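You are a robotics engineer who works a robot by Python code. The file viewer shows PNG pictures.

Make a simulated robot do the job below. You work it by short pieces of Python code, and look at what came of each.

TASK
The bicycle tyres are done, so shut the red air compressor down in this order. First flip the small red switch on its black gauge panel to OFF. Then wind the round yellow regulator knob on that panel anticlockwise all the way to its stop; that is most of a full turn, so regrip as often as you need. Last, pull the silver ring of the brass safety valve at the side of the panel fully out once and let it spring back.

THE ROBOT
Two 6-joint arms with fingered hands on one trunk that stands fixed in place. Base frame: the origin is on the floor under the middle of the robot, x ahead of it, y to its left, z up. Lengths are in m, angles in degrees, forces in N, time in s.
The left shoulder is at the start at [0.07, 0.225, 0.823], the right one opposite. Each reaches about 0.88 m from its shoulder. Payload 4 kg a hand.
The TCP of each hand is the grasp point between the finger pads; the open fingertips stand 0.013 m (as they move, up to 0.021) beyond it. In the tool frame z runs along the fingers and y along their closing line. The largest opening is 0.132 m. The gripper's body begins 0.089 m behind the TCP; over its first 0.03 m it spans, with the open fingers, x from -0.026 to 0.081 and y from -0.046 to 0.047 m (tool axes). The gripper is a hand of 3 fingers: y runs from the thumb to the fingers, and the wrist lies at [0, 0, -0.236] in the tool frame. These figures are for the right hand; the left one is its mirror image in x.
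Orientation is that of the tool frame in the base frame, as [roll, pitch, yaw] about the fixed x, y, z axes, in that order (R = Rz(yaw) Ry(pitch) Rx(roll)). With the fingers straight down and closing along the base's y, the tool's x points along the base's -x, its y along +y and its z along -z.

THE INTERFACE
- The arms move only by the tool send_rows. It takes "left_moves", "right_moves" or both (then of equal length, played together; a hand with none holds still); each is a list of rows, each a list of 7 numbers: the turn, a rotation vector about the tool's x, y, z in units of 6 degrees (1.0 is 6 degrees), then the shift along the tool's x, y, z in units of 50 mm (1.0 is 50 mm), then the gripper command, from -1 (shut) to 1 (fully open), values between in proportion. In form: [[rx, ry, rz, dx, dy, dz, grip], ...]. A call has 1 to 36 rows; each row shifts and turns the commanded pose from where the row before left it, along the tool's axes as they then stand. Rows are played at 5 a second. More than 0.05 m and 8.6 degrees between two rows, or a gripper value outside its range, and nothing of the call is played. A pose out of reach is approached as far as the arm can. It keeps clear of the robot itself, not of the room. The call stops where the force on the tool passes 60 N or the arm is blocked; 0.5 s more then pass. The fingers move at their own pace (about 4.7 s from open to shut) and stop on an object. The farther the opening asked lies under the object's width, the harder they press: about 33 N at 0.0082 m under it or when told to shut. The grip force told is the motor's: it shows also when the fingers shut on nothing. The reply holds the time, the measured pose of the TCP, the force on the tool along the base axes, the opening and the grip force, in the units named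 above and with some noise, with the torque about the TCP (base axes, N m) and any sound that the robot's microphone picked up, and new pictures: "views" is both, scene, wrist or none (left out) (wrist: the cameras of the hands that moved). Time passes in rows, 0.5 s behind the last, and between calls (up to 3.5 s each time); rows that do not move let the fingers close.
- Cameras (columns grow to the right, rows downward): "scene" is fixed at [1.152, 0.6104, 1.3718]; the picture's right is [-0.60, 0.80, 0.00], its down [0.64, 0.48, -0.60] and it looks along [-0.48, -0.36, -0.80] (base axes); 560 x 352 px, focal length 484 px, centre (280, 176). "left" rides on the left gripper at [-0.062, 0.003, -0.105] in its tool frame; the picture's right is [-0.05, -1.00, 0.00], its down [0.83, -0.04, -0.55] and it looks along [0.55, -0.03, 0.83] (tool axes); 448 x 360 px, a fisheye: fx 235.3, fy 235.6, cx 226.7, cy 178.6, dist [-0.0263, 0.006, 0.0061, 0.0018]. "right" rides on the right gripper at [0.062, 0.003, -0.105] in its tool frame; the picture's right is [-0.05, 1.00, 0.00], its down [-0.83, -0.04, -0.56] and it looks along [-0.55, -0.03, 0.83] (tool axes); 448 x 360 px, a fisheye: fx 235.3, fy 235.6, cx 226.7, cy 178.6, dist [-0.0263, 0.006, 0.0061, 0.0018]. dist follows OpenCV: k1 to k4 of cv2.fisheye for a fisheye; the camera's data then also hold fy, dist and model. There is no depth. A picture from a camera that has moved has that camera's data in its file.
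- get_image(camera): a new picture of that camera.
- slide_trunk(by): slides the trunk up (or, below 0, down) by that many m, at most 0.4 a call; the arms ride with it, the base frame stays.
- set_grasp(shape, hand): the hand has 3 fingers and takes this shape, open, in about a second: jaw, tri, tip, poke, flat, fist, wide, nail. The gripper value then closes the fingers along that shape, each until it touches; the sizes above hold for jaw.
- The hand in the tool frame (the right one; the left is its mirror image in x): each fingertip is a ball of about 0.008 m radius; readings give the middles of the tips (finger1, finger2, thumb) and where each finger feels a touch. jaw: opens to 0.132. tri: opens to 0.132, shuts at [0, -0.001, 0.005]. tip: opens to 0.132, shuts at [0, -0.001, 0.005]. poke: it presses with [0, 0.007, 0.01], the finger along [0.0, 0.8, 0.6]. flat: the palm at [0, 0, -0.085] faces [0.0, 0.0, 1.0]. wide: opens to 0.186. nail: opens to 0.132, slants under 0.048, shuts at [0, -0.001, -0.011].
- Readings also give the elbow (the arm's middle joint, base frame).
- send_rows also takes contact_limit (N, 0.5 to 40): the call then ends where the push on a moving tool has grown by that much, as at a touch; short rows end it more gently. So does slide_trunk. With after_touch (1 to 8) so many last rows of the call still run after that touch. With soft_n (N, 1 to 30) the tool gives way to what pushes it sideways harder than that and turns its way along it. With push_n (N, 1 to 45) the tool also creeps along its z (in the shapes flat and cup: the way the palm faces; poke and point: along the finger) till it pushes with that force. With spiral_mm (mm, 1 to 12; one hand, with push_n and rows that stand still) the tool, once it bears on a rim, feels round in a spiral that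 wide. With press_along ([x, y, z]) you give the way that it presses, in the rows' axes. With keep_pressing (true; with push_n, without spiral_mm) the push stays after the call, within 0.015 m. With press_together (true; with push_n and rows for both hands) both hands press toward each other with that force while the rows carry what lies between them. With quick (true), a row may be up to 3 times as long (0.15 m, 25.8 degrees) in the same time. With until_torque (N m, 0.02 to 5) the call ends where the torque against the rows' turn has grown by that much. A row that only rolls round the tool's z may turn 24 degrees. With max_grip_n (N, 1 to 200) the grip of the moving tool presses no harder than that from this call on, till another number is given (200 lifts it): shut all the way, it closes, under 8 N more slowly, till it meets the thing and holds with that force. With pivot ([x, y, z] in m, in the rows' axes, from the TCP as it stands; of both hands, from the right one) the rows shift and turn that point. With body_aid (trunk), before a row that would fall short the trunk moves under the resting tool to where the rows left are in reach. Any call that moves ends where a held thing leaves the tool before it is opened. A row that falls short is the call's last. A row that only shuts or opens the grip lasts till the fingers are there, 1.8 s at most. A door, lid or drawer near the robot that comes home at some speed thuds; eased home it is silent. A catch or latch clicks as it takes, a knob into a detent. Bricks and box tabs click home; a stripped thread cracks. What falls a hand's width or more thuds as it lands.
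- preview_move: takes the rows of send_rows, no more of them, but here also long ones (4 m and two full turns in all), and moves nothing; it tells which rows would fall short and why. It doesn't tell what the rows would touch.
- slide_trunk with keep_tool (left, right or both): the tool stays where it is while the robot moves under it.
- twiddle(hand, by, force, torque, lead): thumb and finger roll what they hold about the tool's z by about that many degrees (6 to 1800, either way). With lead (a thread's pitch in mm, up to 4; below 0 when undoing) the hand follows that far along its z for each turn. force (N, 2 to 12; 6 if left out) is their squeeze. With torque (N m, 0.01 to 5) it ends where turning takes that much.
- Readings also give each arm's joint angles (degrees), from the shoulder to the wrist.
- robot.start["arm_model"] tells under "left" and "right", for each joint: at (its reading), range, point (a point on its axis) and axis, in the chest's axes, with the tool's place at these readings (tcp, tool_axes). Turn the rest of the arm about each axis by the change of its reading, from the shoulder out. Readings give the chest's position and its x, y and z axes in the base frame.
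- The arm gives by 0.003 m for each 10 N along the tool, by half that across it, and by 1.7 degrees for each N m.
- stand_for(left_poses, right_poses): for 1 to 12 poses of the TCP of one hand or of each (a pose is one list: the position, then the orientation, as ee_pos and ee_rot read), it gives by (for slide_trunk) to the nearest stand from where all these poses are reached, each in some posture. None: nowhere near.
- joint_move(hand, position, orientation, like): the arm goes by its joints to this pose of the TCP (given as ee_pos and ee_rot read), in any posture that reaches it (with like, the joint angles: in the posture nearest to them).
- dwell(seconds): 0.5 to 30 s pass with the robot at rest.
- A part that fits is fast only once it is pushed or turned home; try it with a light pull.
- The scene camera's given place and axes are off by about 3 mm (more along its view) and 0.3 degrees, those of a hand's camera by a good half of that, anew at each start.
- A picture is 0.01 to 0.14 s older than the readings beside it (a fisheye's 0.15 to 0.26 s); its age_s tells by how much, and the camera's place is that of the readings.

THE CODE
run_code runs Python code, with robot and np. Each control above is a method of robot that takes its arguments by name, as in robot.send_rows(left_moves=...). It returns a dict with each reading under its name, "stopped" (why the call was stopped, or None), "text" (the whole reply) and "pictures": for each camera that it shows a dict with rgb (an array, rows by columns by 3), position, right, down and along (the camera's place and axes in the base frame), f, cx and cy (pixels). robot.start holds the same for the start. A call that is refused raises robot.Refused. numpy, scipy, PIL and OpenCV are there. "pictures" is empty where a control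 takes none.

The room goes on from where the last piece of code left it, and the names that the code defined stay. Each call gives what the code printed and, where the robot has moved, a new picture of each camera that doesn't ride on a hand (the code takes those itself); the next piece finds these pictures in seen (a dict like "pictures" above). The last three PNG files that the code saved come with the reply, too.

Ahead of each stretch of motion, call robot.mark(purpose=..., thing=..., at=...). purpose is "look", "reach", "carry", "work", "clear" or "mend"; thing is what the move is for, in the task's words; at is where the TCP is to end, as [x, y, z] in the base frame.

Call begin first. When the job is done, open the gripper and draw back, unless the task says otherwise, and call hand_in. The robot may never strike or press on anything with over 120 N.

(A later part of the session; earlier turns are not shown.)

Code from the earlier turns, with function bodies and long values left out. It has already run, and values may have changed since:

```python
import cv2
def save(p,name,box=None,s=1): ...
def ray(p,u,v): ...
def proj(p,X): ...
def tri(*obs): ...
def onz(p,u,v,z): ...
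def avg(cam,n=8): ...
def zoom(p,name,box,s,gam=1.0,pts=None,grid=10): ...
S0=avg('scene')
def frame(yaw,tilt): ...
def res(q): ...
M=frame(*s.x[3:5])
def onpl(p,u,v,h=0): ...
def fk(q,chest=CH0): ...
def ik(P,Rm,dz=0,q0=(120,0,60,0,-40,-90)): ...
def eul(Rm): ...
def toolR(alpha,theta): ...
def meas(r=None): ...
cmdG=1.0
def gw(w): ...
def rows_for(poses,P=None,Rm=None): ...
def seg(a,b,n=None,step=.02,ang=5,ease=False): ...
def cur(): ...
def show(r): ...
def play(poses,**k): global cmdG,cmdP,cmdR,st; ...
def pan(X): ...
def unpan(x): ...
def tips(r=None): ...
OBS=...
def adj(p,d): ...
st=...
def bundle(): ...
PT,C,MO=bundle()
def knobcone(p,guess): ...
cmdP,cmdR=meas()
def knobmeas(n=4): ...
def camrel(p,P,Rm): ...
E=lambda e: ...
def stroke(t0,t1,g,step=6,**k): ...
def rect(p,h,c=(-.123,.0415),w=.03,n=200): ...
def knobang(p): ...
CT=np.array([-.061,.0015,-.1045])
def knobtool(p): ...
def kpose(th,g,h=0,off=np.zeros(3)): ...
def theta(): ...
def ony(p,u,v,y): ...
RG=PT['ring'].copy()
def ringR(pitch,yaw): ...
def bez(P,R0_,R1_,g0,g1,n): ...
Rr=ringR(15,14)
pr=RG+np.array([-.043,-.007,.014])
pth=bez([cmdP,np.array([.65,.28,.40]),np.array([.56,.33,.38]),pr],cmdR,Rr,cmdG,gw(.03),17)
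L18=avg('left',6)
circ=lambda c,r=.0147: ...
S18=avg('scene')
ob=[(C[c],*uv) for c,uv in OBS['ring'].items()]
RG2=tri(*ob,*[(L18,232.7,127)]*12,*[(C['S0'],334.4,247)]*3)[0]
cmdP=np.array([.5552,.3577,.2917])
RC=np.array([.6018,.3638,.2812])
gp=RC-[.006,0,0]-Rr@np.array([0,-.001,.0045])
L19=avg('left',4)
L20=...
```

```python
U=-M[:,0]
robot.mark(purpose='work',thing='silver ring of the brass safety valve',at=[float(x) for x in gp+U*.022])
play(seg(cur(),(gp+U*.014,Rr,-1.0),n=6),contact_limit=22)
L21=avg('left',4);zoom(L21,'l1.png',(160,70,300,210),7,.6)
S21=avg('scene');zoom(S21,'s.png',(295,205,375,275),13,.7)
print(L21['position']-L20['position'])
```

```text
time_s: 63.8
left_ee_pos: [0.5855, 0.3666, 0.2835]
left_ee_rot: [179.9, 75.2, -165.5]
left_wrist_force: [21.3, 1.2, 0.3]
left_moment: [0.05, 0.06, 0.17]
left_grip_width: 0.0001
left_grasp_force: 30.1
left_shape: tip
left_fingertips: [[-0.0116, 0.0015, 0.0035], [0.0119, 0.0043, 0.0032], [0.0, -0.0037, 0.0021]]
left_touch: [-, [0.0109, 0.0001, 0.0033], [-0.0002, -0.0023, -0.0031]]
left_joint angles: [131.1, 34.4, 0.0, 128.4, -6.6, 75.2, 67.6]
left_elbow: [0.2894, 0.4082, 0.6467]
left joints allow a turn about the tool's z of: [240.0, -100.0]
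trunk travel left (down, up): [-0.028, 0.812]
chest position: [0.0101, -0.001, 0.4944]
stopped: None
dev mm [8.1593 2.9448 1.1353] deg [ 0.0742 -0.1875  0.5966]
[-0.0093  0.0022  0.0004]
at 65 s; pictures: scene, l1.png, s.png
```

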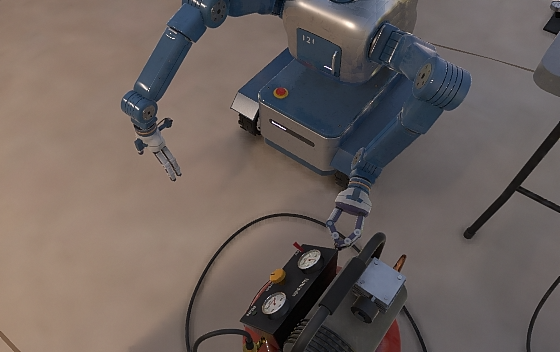

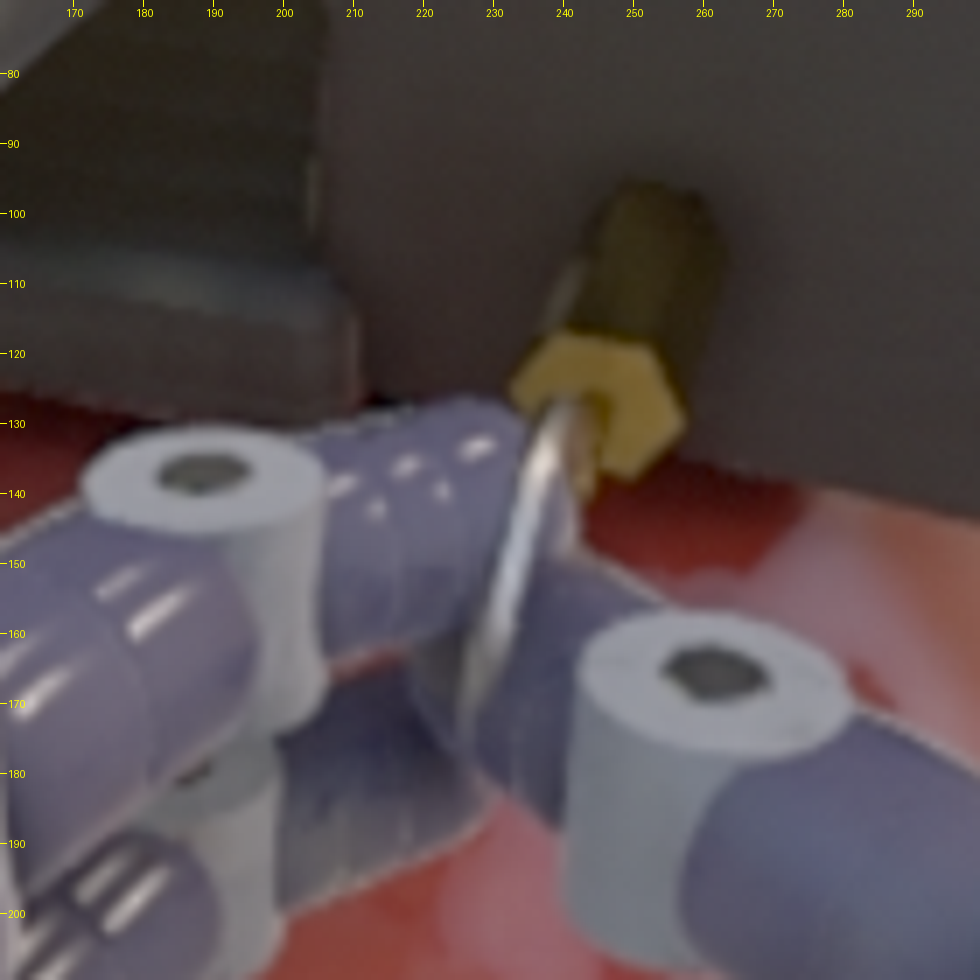

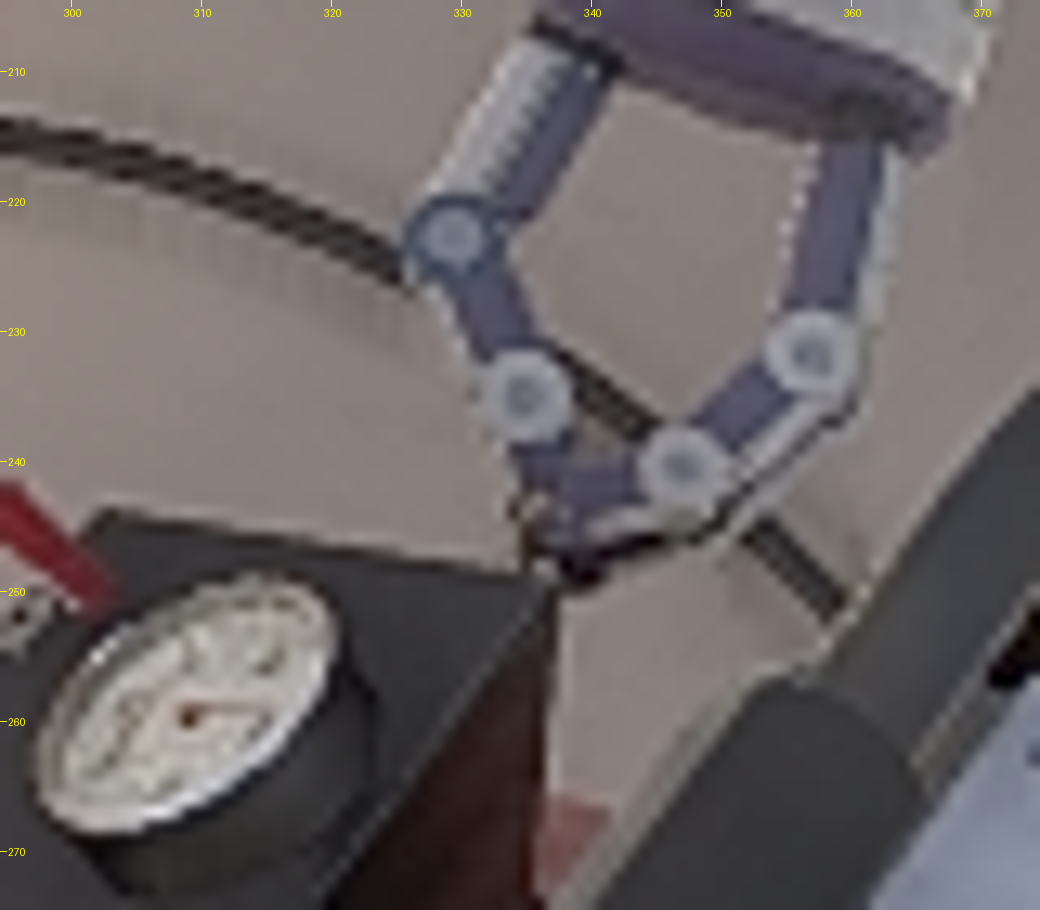

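```python
play(seg(cur(),(gp+U*.0175,Rr,-1.0),n=2),contact_limit=14)
L22=avg('left',4);zoom(L22,'l1.png',(160,70,300,210),7,.6)
S22=avg('scene');zoom(S22,'s.png',(295,205,375,275),13,.7)
print(L22['position']-L21['position'])
def shift(p,q,box,m=12):
    f=lambda im:cv2.resize(im['rgb'].astype(np.float32),None,fx=8,fy=8,interpolation=cv2.INTER_CUBIC)
    A_,B_=f(p),f(q);x0,y0,x1,y1=[8*b for b in box];m*=8
    r=cv2.matchTemplate(B_[y0-m:y1+m,x0-m:x1+m],A_[y0:y1,x0:x1],cv2.TM_CCOEFF_NORMED);_,v,_,l=cv2.minMaxLoc(r)
    return (l[0]-m)/8,(l[1]-m)/8,round(v,2)
print('hex',shift(L21,L22,(246,114,260,140)),'ring',shift(L21,L22,(233,126,242,142)))
```

```text
time_s: 68.2
left_ee_pos: [0.5862, 0.3679, 0.282]
left_ee_rot: [179.9, 75.2, -165.5]
left_wrist_force: [29.3, 1.2, 0.4]
left_moment: [-0.01, 0.07, 0.2]
left_grip_width: 0.0001
left_grasp_force: 30.6
left_shape: tip
left_fingertips: [[-0.0116, 0.0015, 0.0035], [0.0119, 0.0043, 0.0032], [-0.0003, -0.0051, 0.0026]]
left_touch: [[-0.0128, -0.0025, 0.0017], [0.01, 0.0001, 0.004], [0.0016, -0.002, -0.0032]]
left_joint angles: [131.2, 34.9, 0.0, 128.7, -6.9, 75.4, 67.3]
left_elbow: [0.2889, 0.41, 0.6448]
left joints allow a turn about the tool's z of: [240.0, -100.0]
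trunk travel left (down, up): [-0.028, 0.812]
chest position: [0.0089, -0.0, 0.4952]
stopped: None
dev mm [12.3593  4.2607 -0.3647] deg [ 0.0742 -0.1875  0.5966]
[-0.0013 -0.0003 -0.0003]
hex (0.625, -0.625, 1.0) ring (0.875, -0.5, 0.98)
at 70 s; pictures: scene, l1.png, s.png
```

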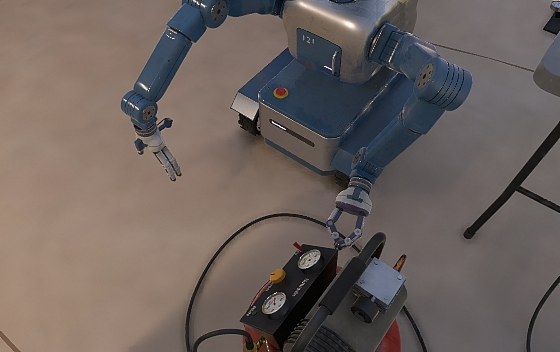

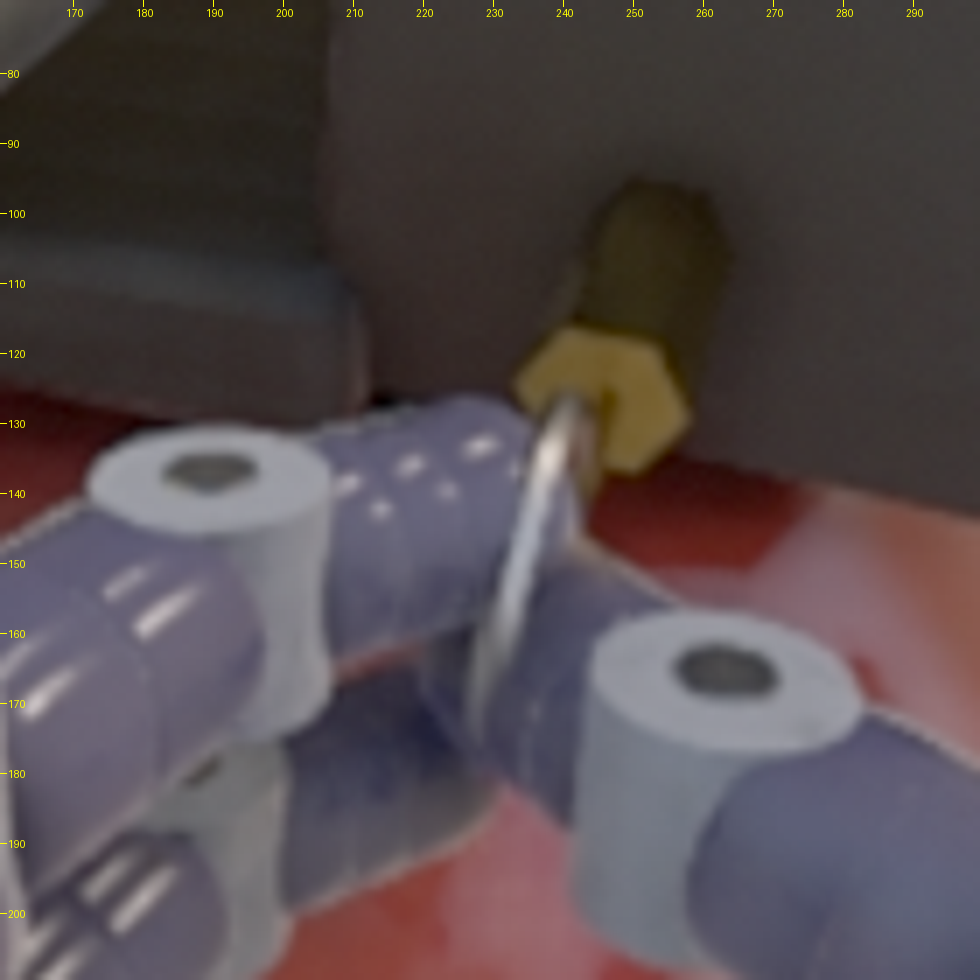

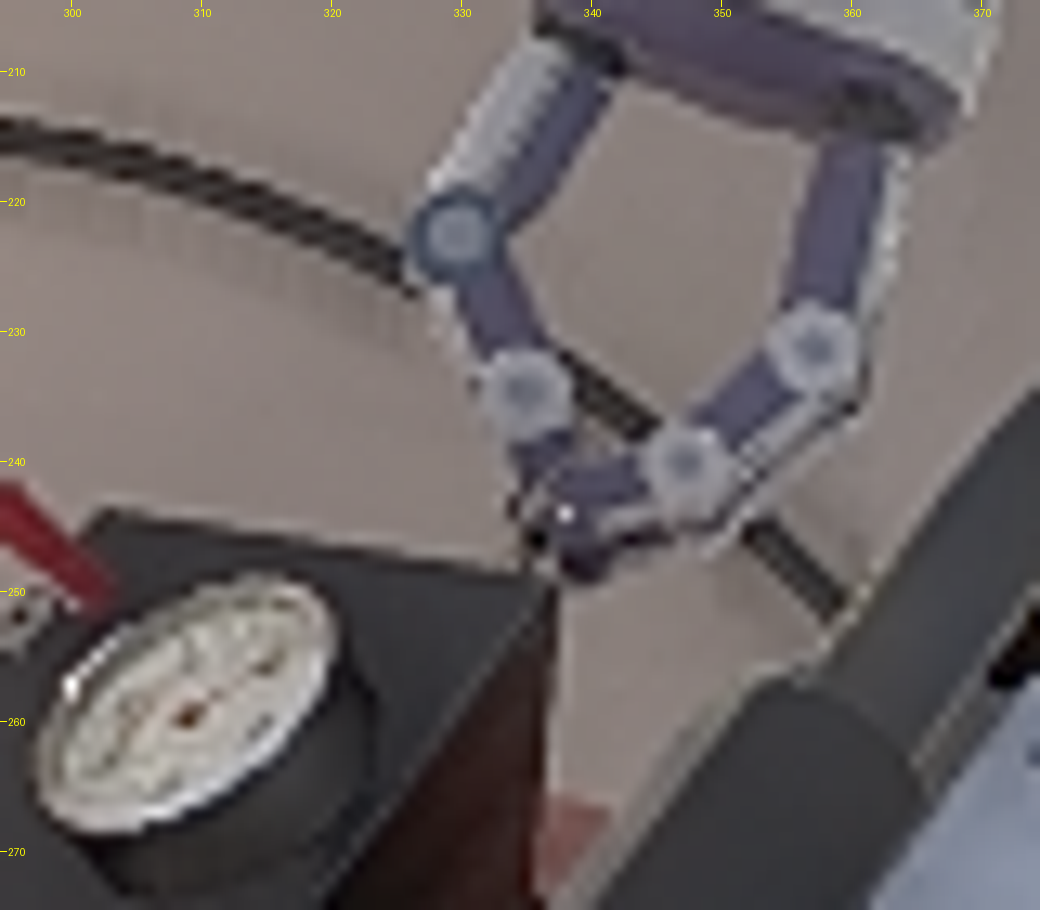

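```python
e1=(gp+U*.011,Rr,-1.0);e2=(e1[0],Rr,gw(.032));e3=(np.array([.548,.352,.302]),Rr,gw(.045))
pth=[e1,e2]+seg(e2,e3,n=5,ease=True)
pv=robot.preview_move(left_moves=rows_for(pth))['text'];print(pv)
robot.mark(purpose='clear',thing='silver ring of the brass safety valve',at=[.548,.352,.302])
play(pth if pv.startswith('every') else pth[:2])
L23=avg('left',4);zoom(L23,'l1.png',(170,10,360,190),6,.6,pts=circ(RC))
S23=avg('scene');zoom(S23,'s.png',(235,205,375,335),8,.7)
print('ring',shift(S0,S23,(331,239,340,248),4),'panel',shift(S0,S23,(285,275,340,300),4))
```

```text
every row is in reach
left fingertips at the last pose, as now bent (base frame): [[0.556, 0.356, 0.314], [0.549, 0.359, 0.291], [0.554, 0.35, 0.303]]
time_s: 75.0
left_ee_pos: [0.5505, 0.3541, 0.3041]
left_ee_rot: [-179.6, 74.9, -165.3]
left_wrist_force: [0.3, 0.2, 0.3]
left_moment: [-0.01, 0.01, 0.01]
left_grip_width: 0.0457
left_grasp_force: 0.1
left_shape: tip
left_fingertips: [[-0.0118, 0.0299, 0.005], [0.0111, 0.0303, 0.005], [0.0, -0.032, 0.0041]]
left_joint angles: [136.5, 40.8, 0.0, 137.2, -7.5, 78.6, 60.3]
left_elbow: [0.2605, 0.435, 0.6516]
left joints allow a turn about the tool's z of: [230.0, -110.0]
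trunk travel left (down, up): [-0.028, 0.812]
chest position: [0.0081, -0.0001, 0.4949]
stopped: None
dev mm [2.5 2.1 2.1] deg [-0.1254  0.0711  0.3137]
ring (0.0, 0.0, 0.99) panel (0.0, 0.0, 1.0)
at 75 s; pictures: scene, l1.png, s.png
```

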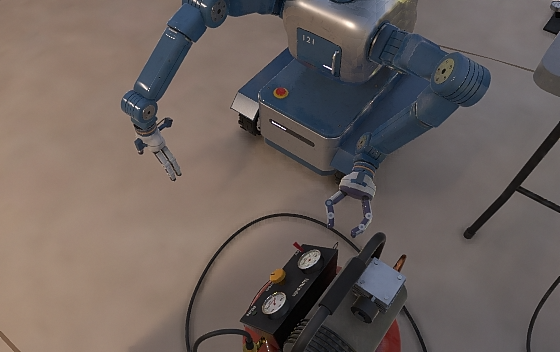

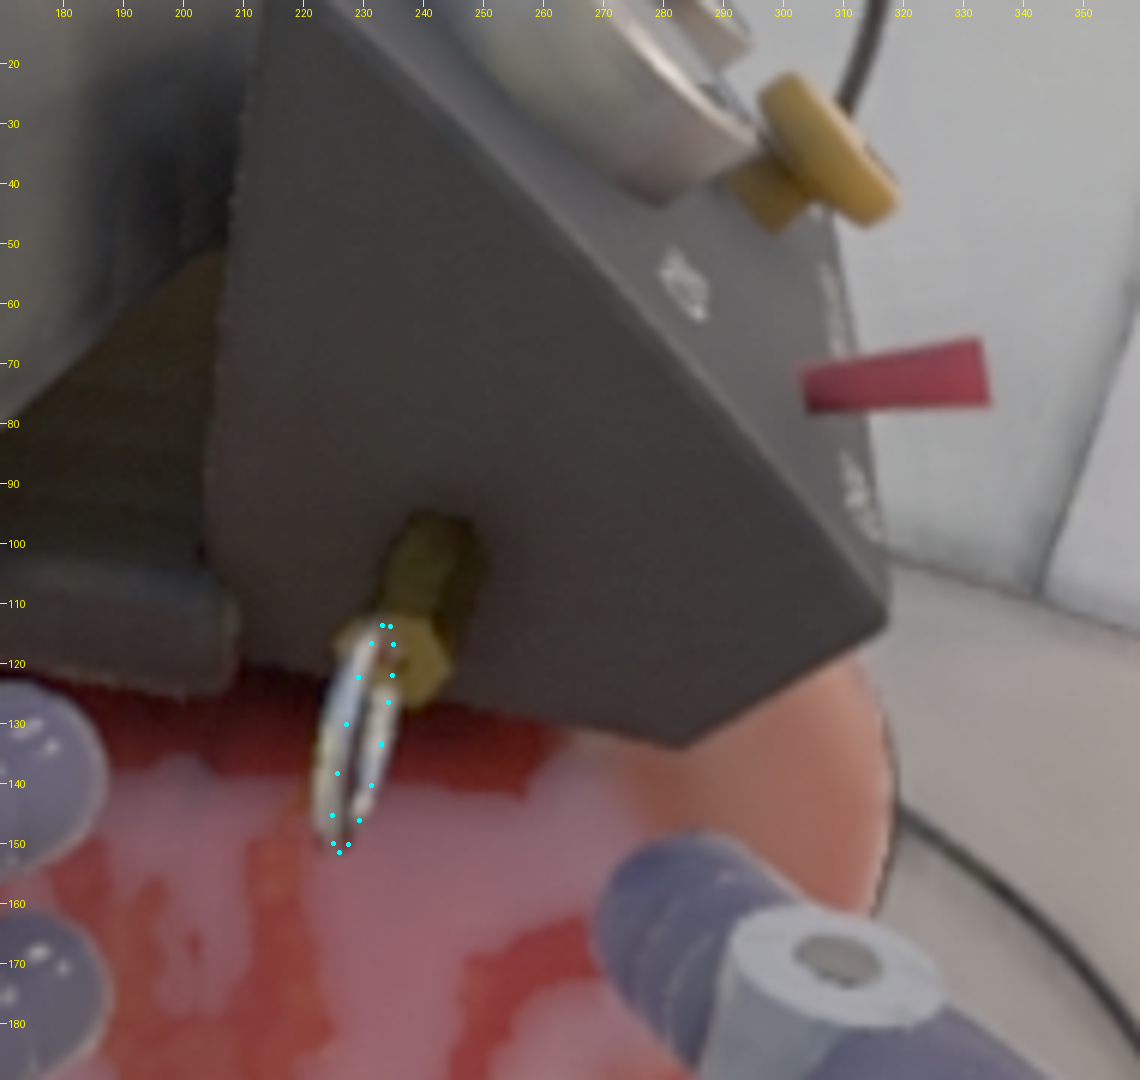

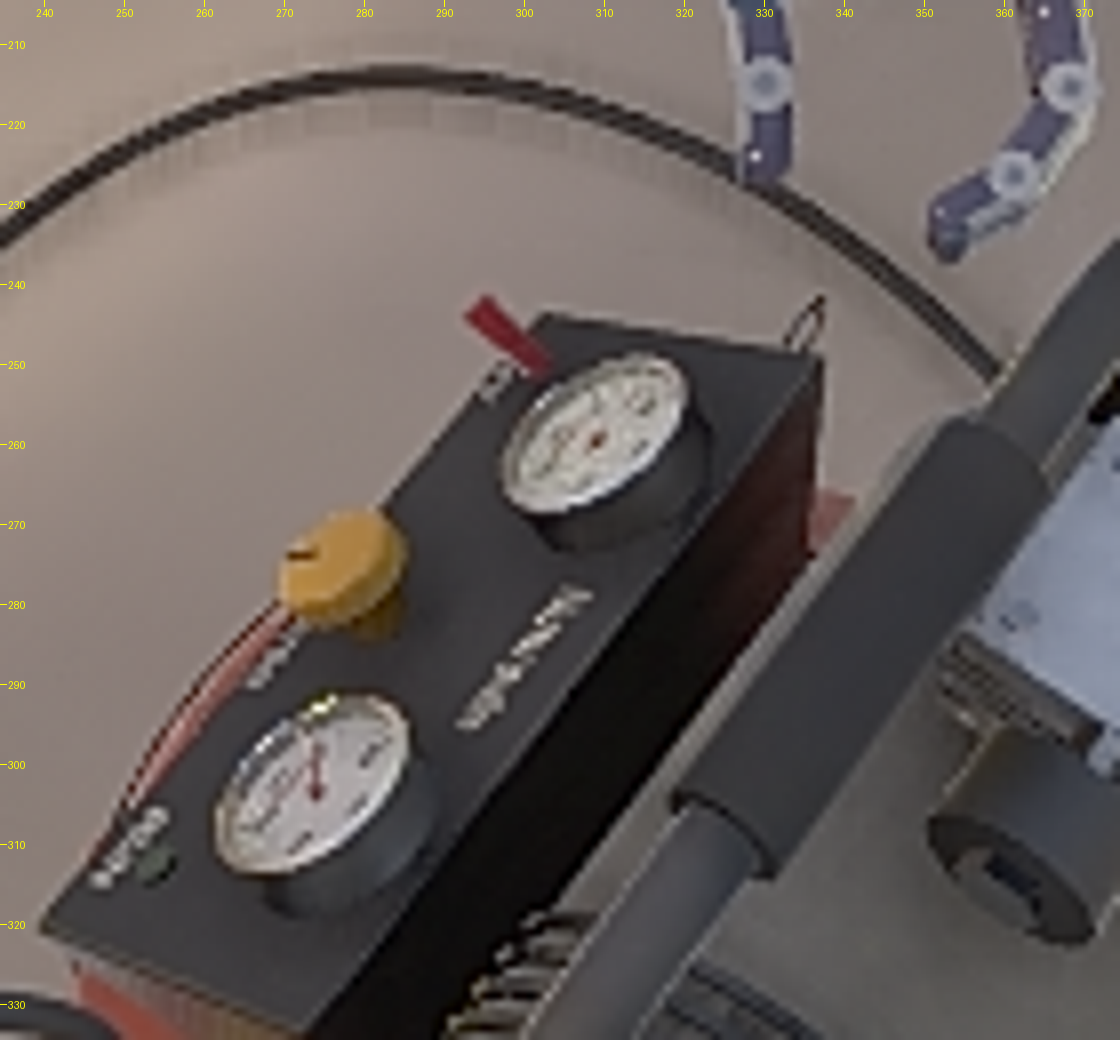

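```python
f=(np.array([.54,.30,.325]),Rr,gw(.085))
pth=seg(cur(),f,n=6,ease=True)
pv=robot.preview_move(left_moves=rows_for(pth))['text'];print(pv)
robot.mark(purpose='clear',thing='red air compressor',at=[.545,.30,.575])
if pv.startswith('every'): play(pth)
st=robot.slide_trunk(by=.25);show(st)
S24=avg('scene');zoom(S24,'s.png',(235,225,355,340),9,.7)
print('ring',shift(S0,S24,(331,239,340,248),4),'panel',shift(S0,S24,(285,275,340,300),4),'knob',shift(S23,S24,(268,267,286,284),3))
```

```text
every row is in reach
left fingertips at the last pose, as now bent (base frame): [[0.542, 0.333, 0.337], [0.536, 0.331, 0.314], [0.554, 0.272, 0.326]]
time_s: 77.3
left_ee_pos: [0.5422, 0.3025, 0.3271]
left_ee_rot: [-179.5, 74.9, -165.3]
left_wrist_force: [-0.4, -0.6, 0.2]
left_moment: [-0.02, 0.01, -0.04]
left_grip_width: 0.0827
left_grasp_force: 0.0
left_shape: tip
left_fingertips: [[-0.0121, 0.0498, 0.0046], [0.0124, 0.0499, 0.0049], [-0.0009, -0.0516, 0.0041]]
left_joint angles: [138.0, 13.2, 0.0, 142.1, 7.6, 82.0, 81.1]
left_elbow: [0.3026, 0.3013, 0.7115]
left joints allow a turn about the tool's z of: [250.0, -90.0]
trunk travel left (down, up): [-0.028, 0.812]
chest position: [0.0081, -0.0002, 0.4949]
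stopped: None
dev mm [2.2 2.5 2.1] deg [-0.1506  0.0647  0.2171]
time_s: 80.9
left_ee_pos: [0.5432, 0.3014, 0.5761]
left_ee_rot: [-179.5, 74.9, -165.2]
left_wrist_force: [0.5, 0.1, 0.3]
left_moment: [0.0, 0.02, 0.01]
left_grip_width: 0.0827
left_grasp_force: 0.1
left_shape: tip
left_fingertips: [[-0.0121, 0.0498, 0.0046], [0.0124, 0.0499, 0.0049], [-0.0009, -0.0516, 0.0041]]
left_joint angles: [137.9, 12.8, 0.0, 142.9, 7.7, 82.8, 81.5]
left_elbow: [0.3038, 0.2961, 0.9586]
trunk travel left (down, up): [-0.278, 0.562]
chest position: [0.0139, -0.0003, 0.7443]
stopped: None
ring (0.0, 0.0, 1.0) panel (0.0, 0.0, 1.0) knob (0.0, 0.0, 1.0)
at 81 s; pictures: scene, s.png
```

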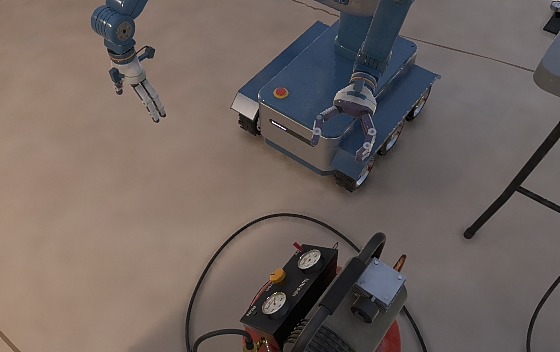

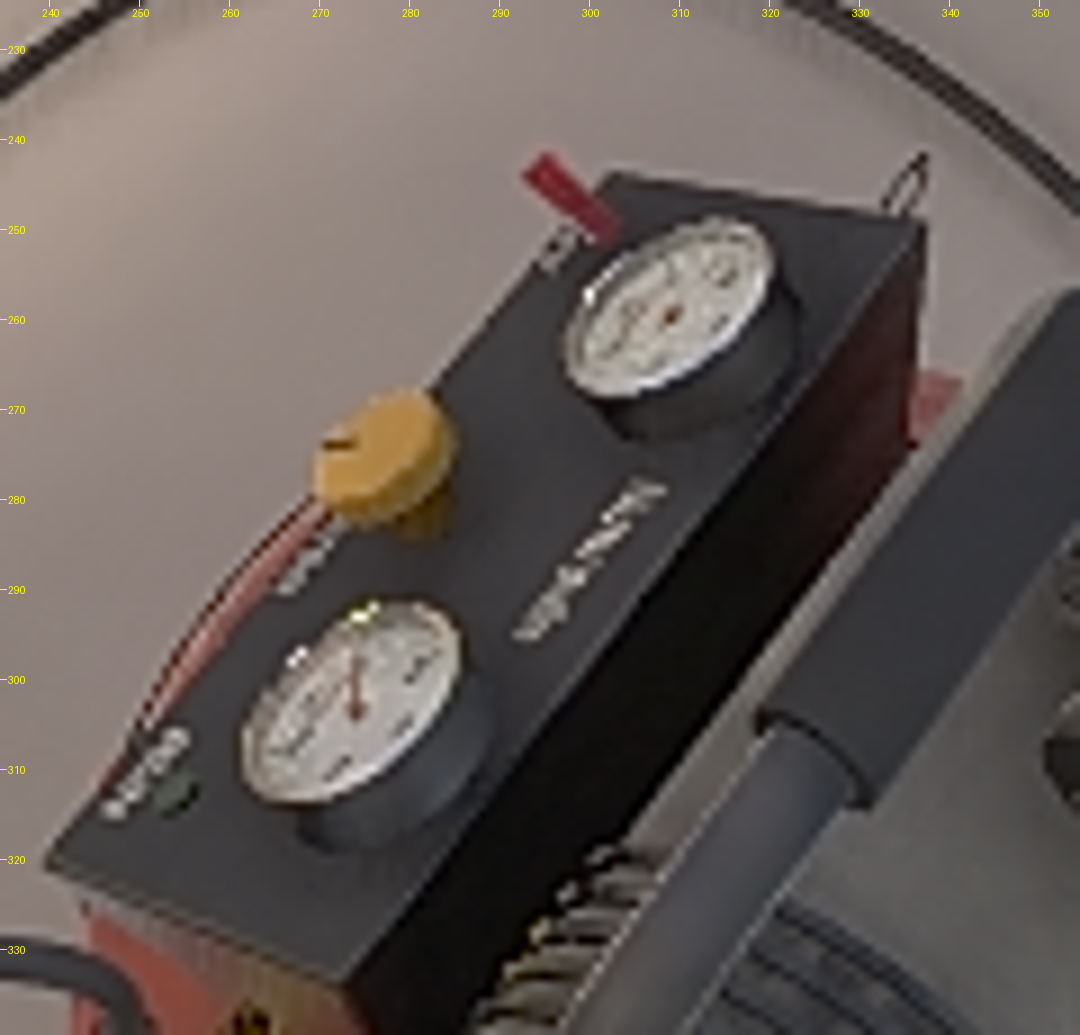

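Request:
hand_in()

```text
Handed in.
```

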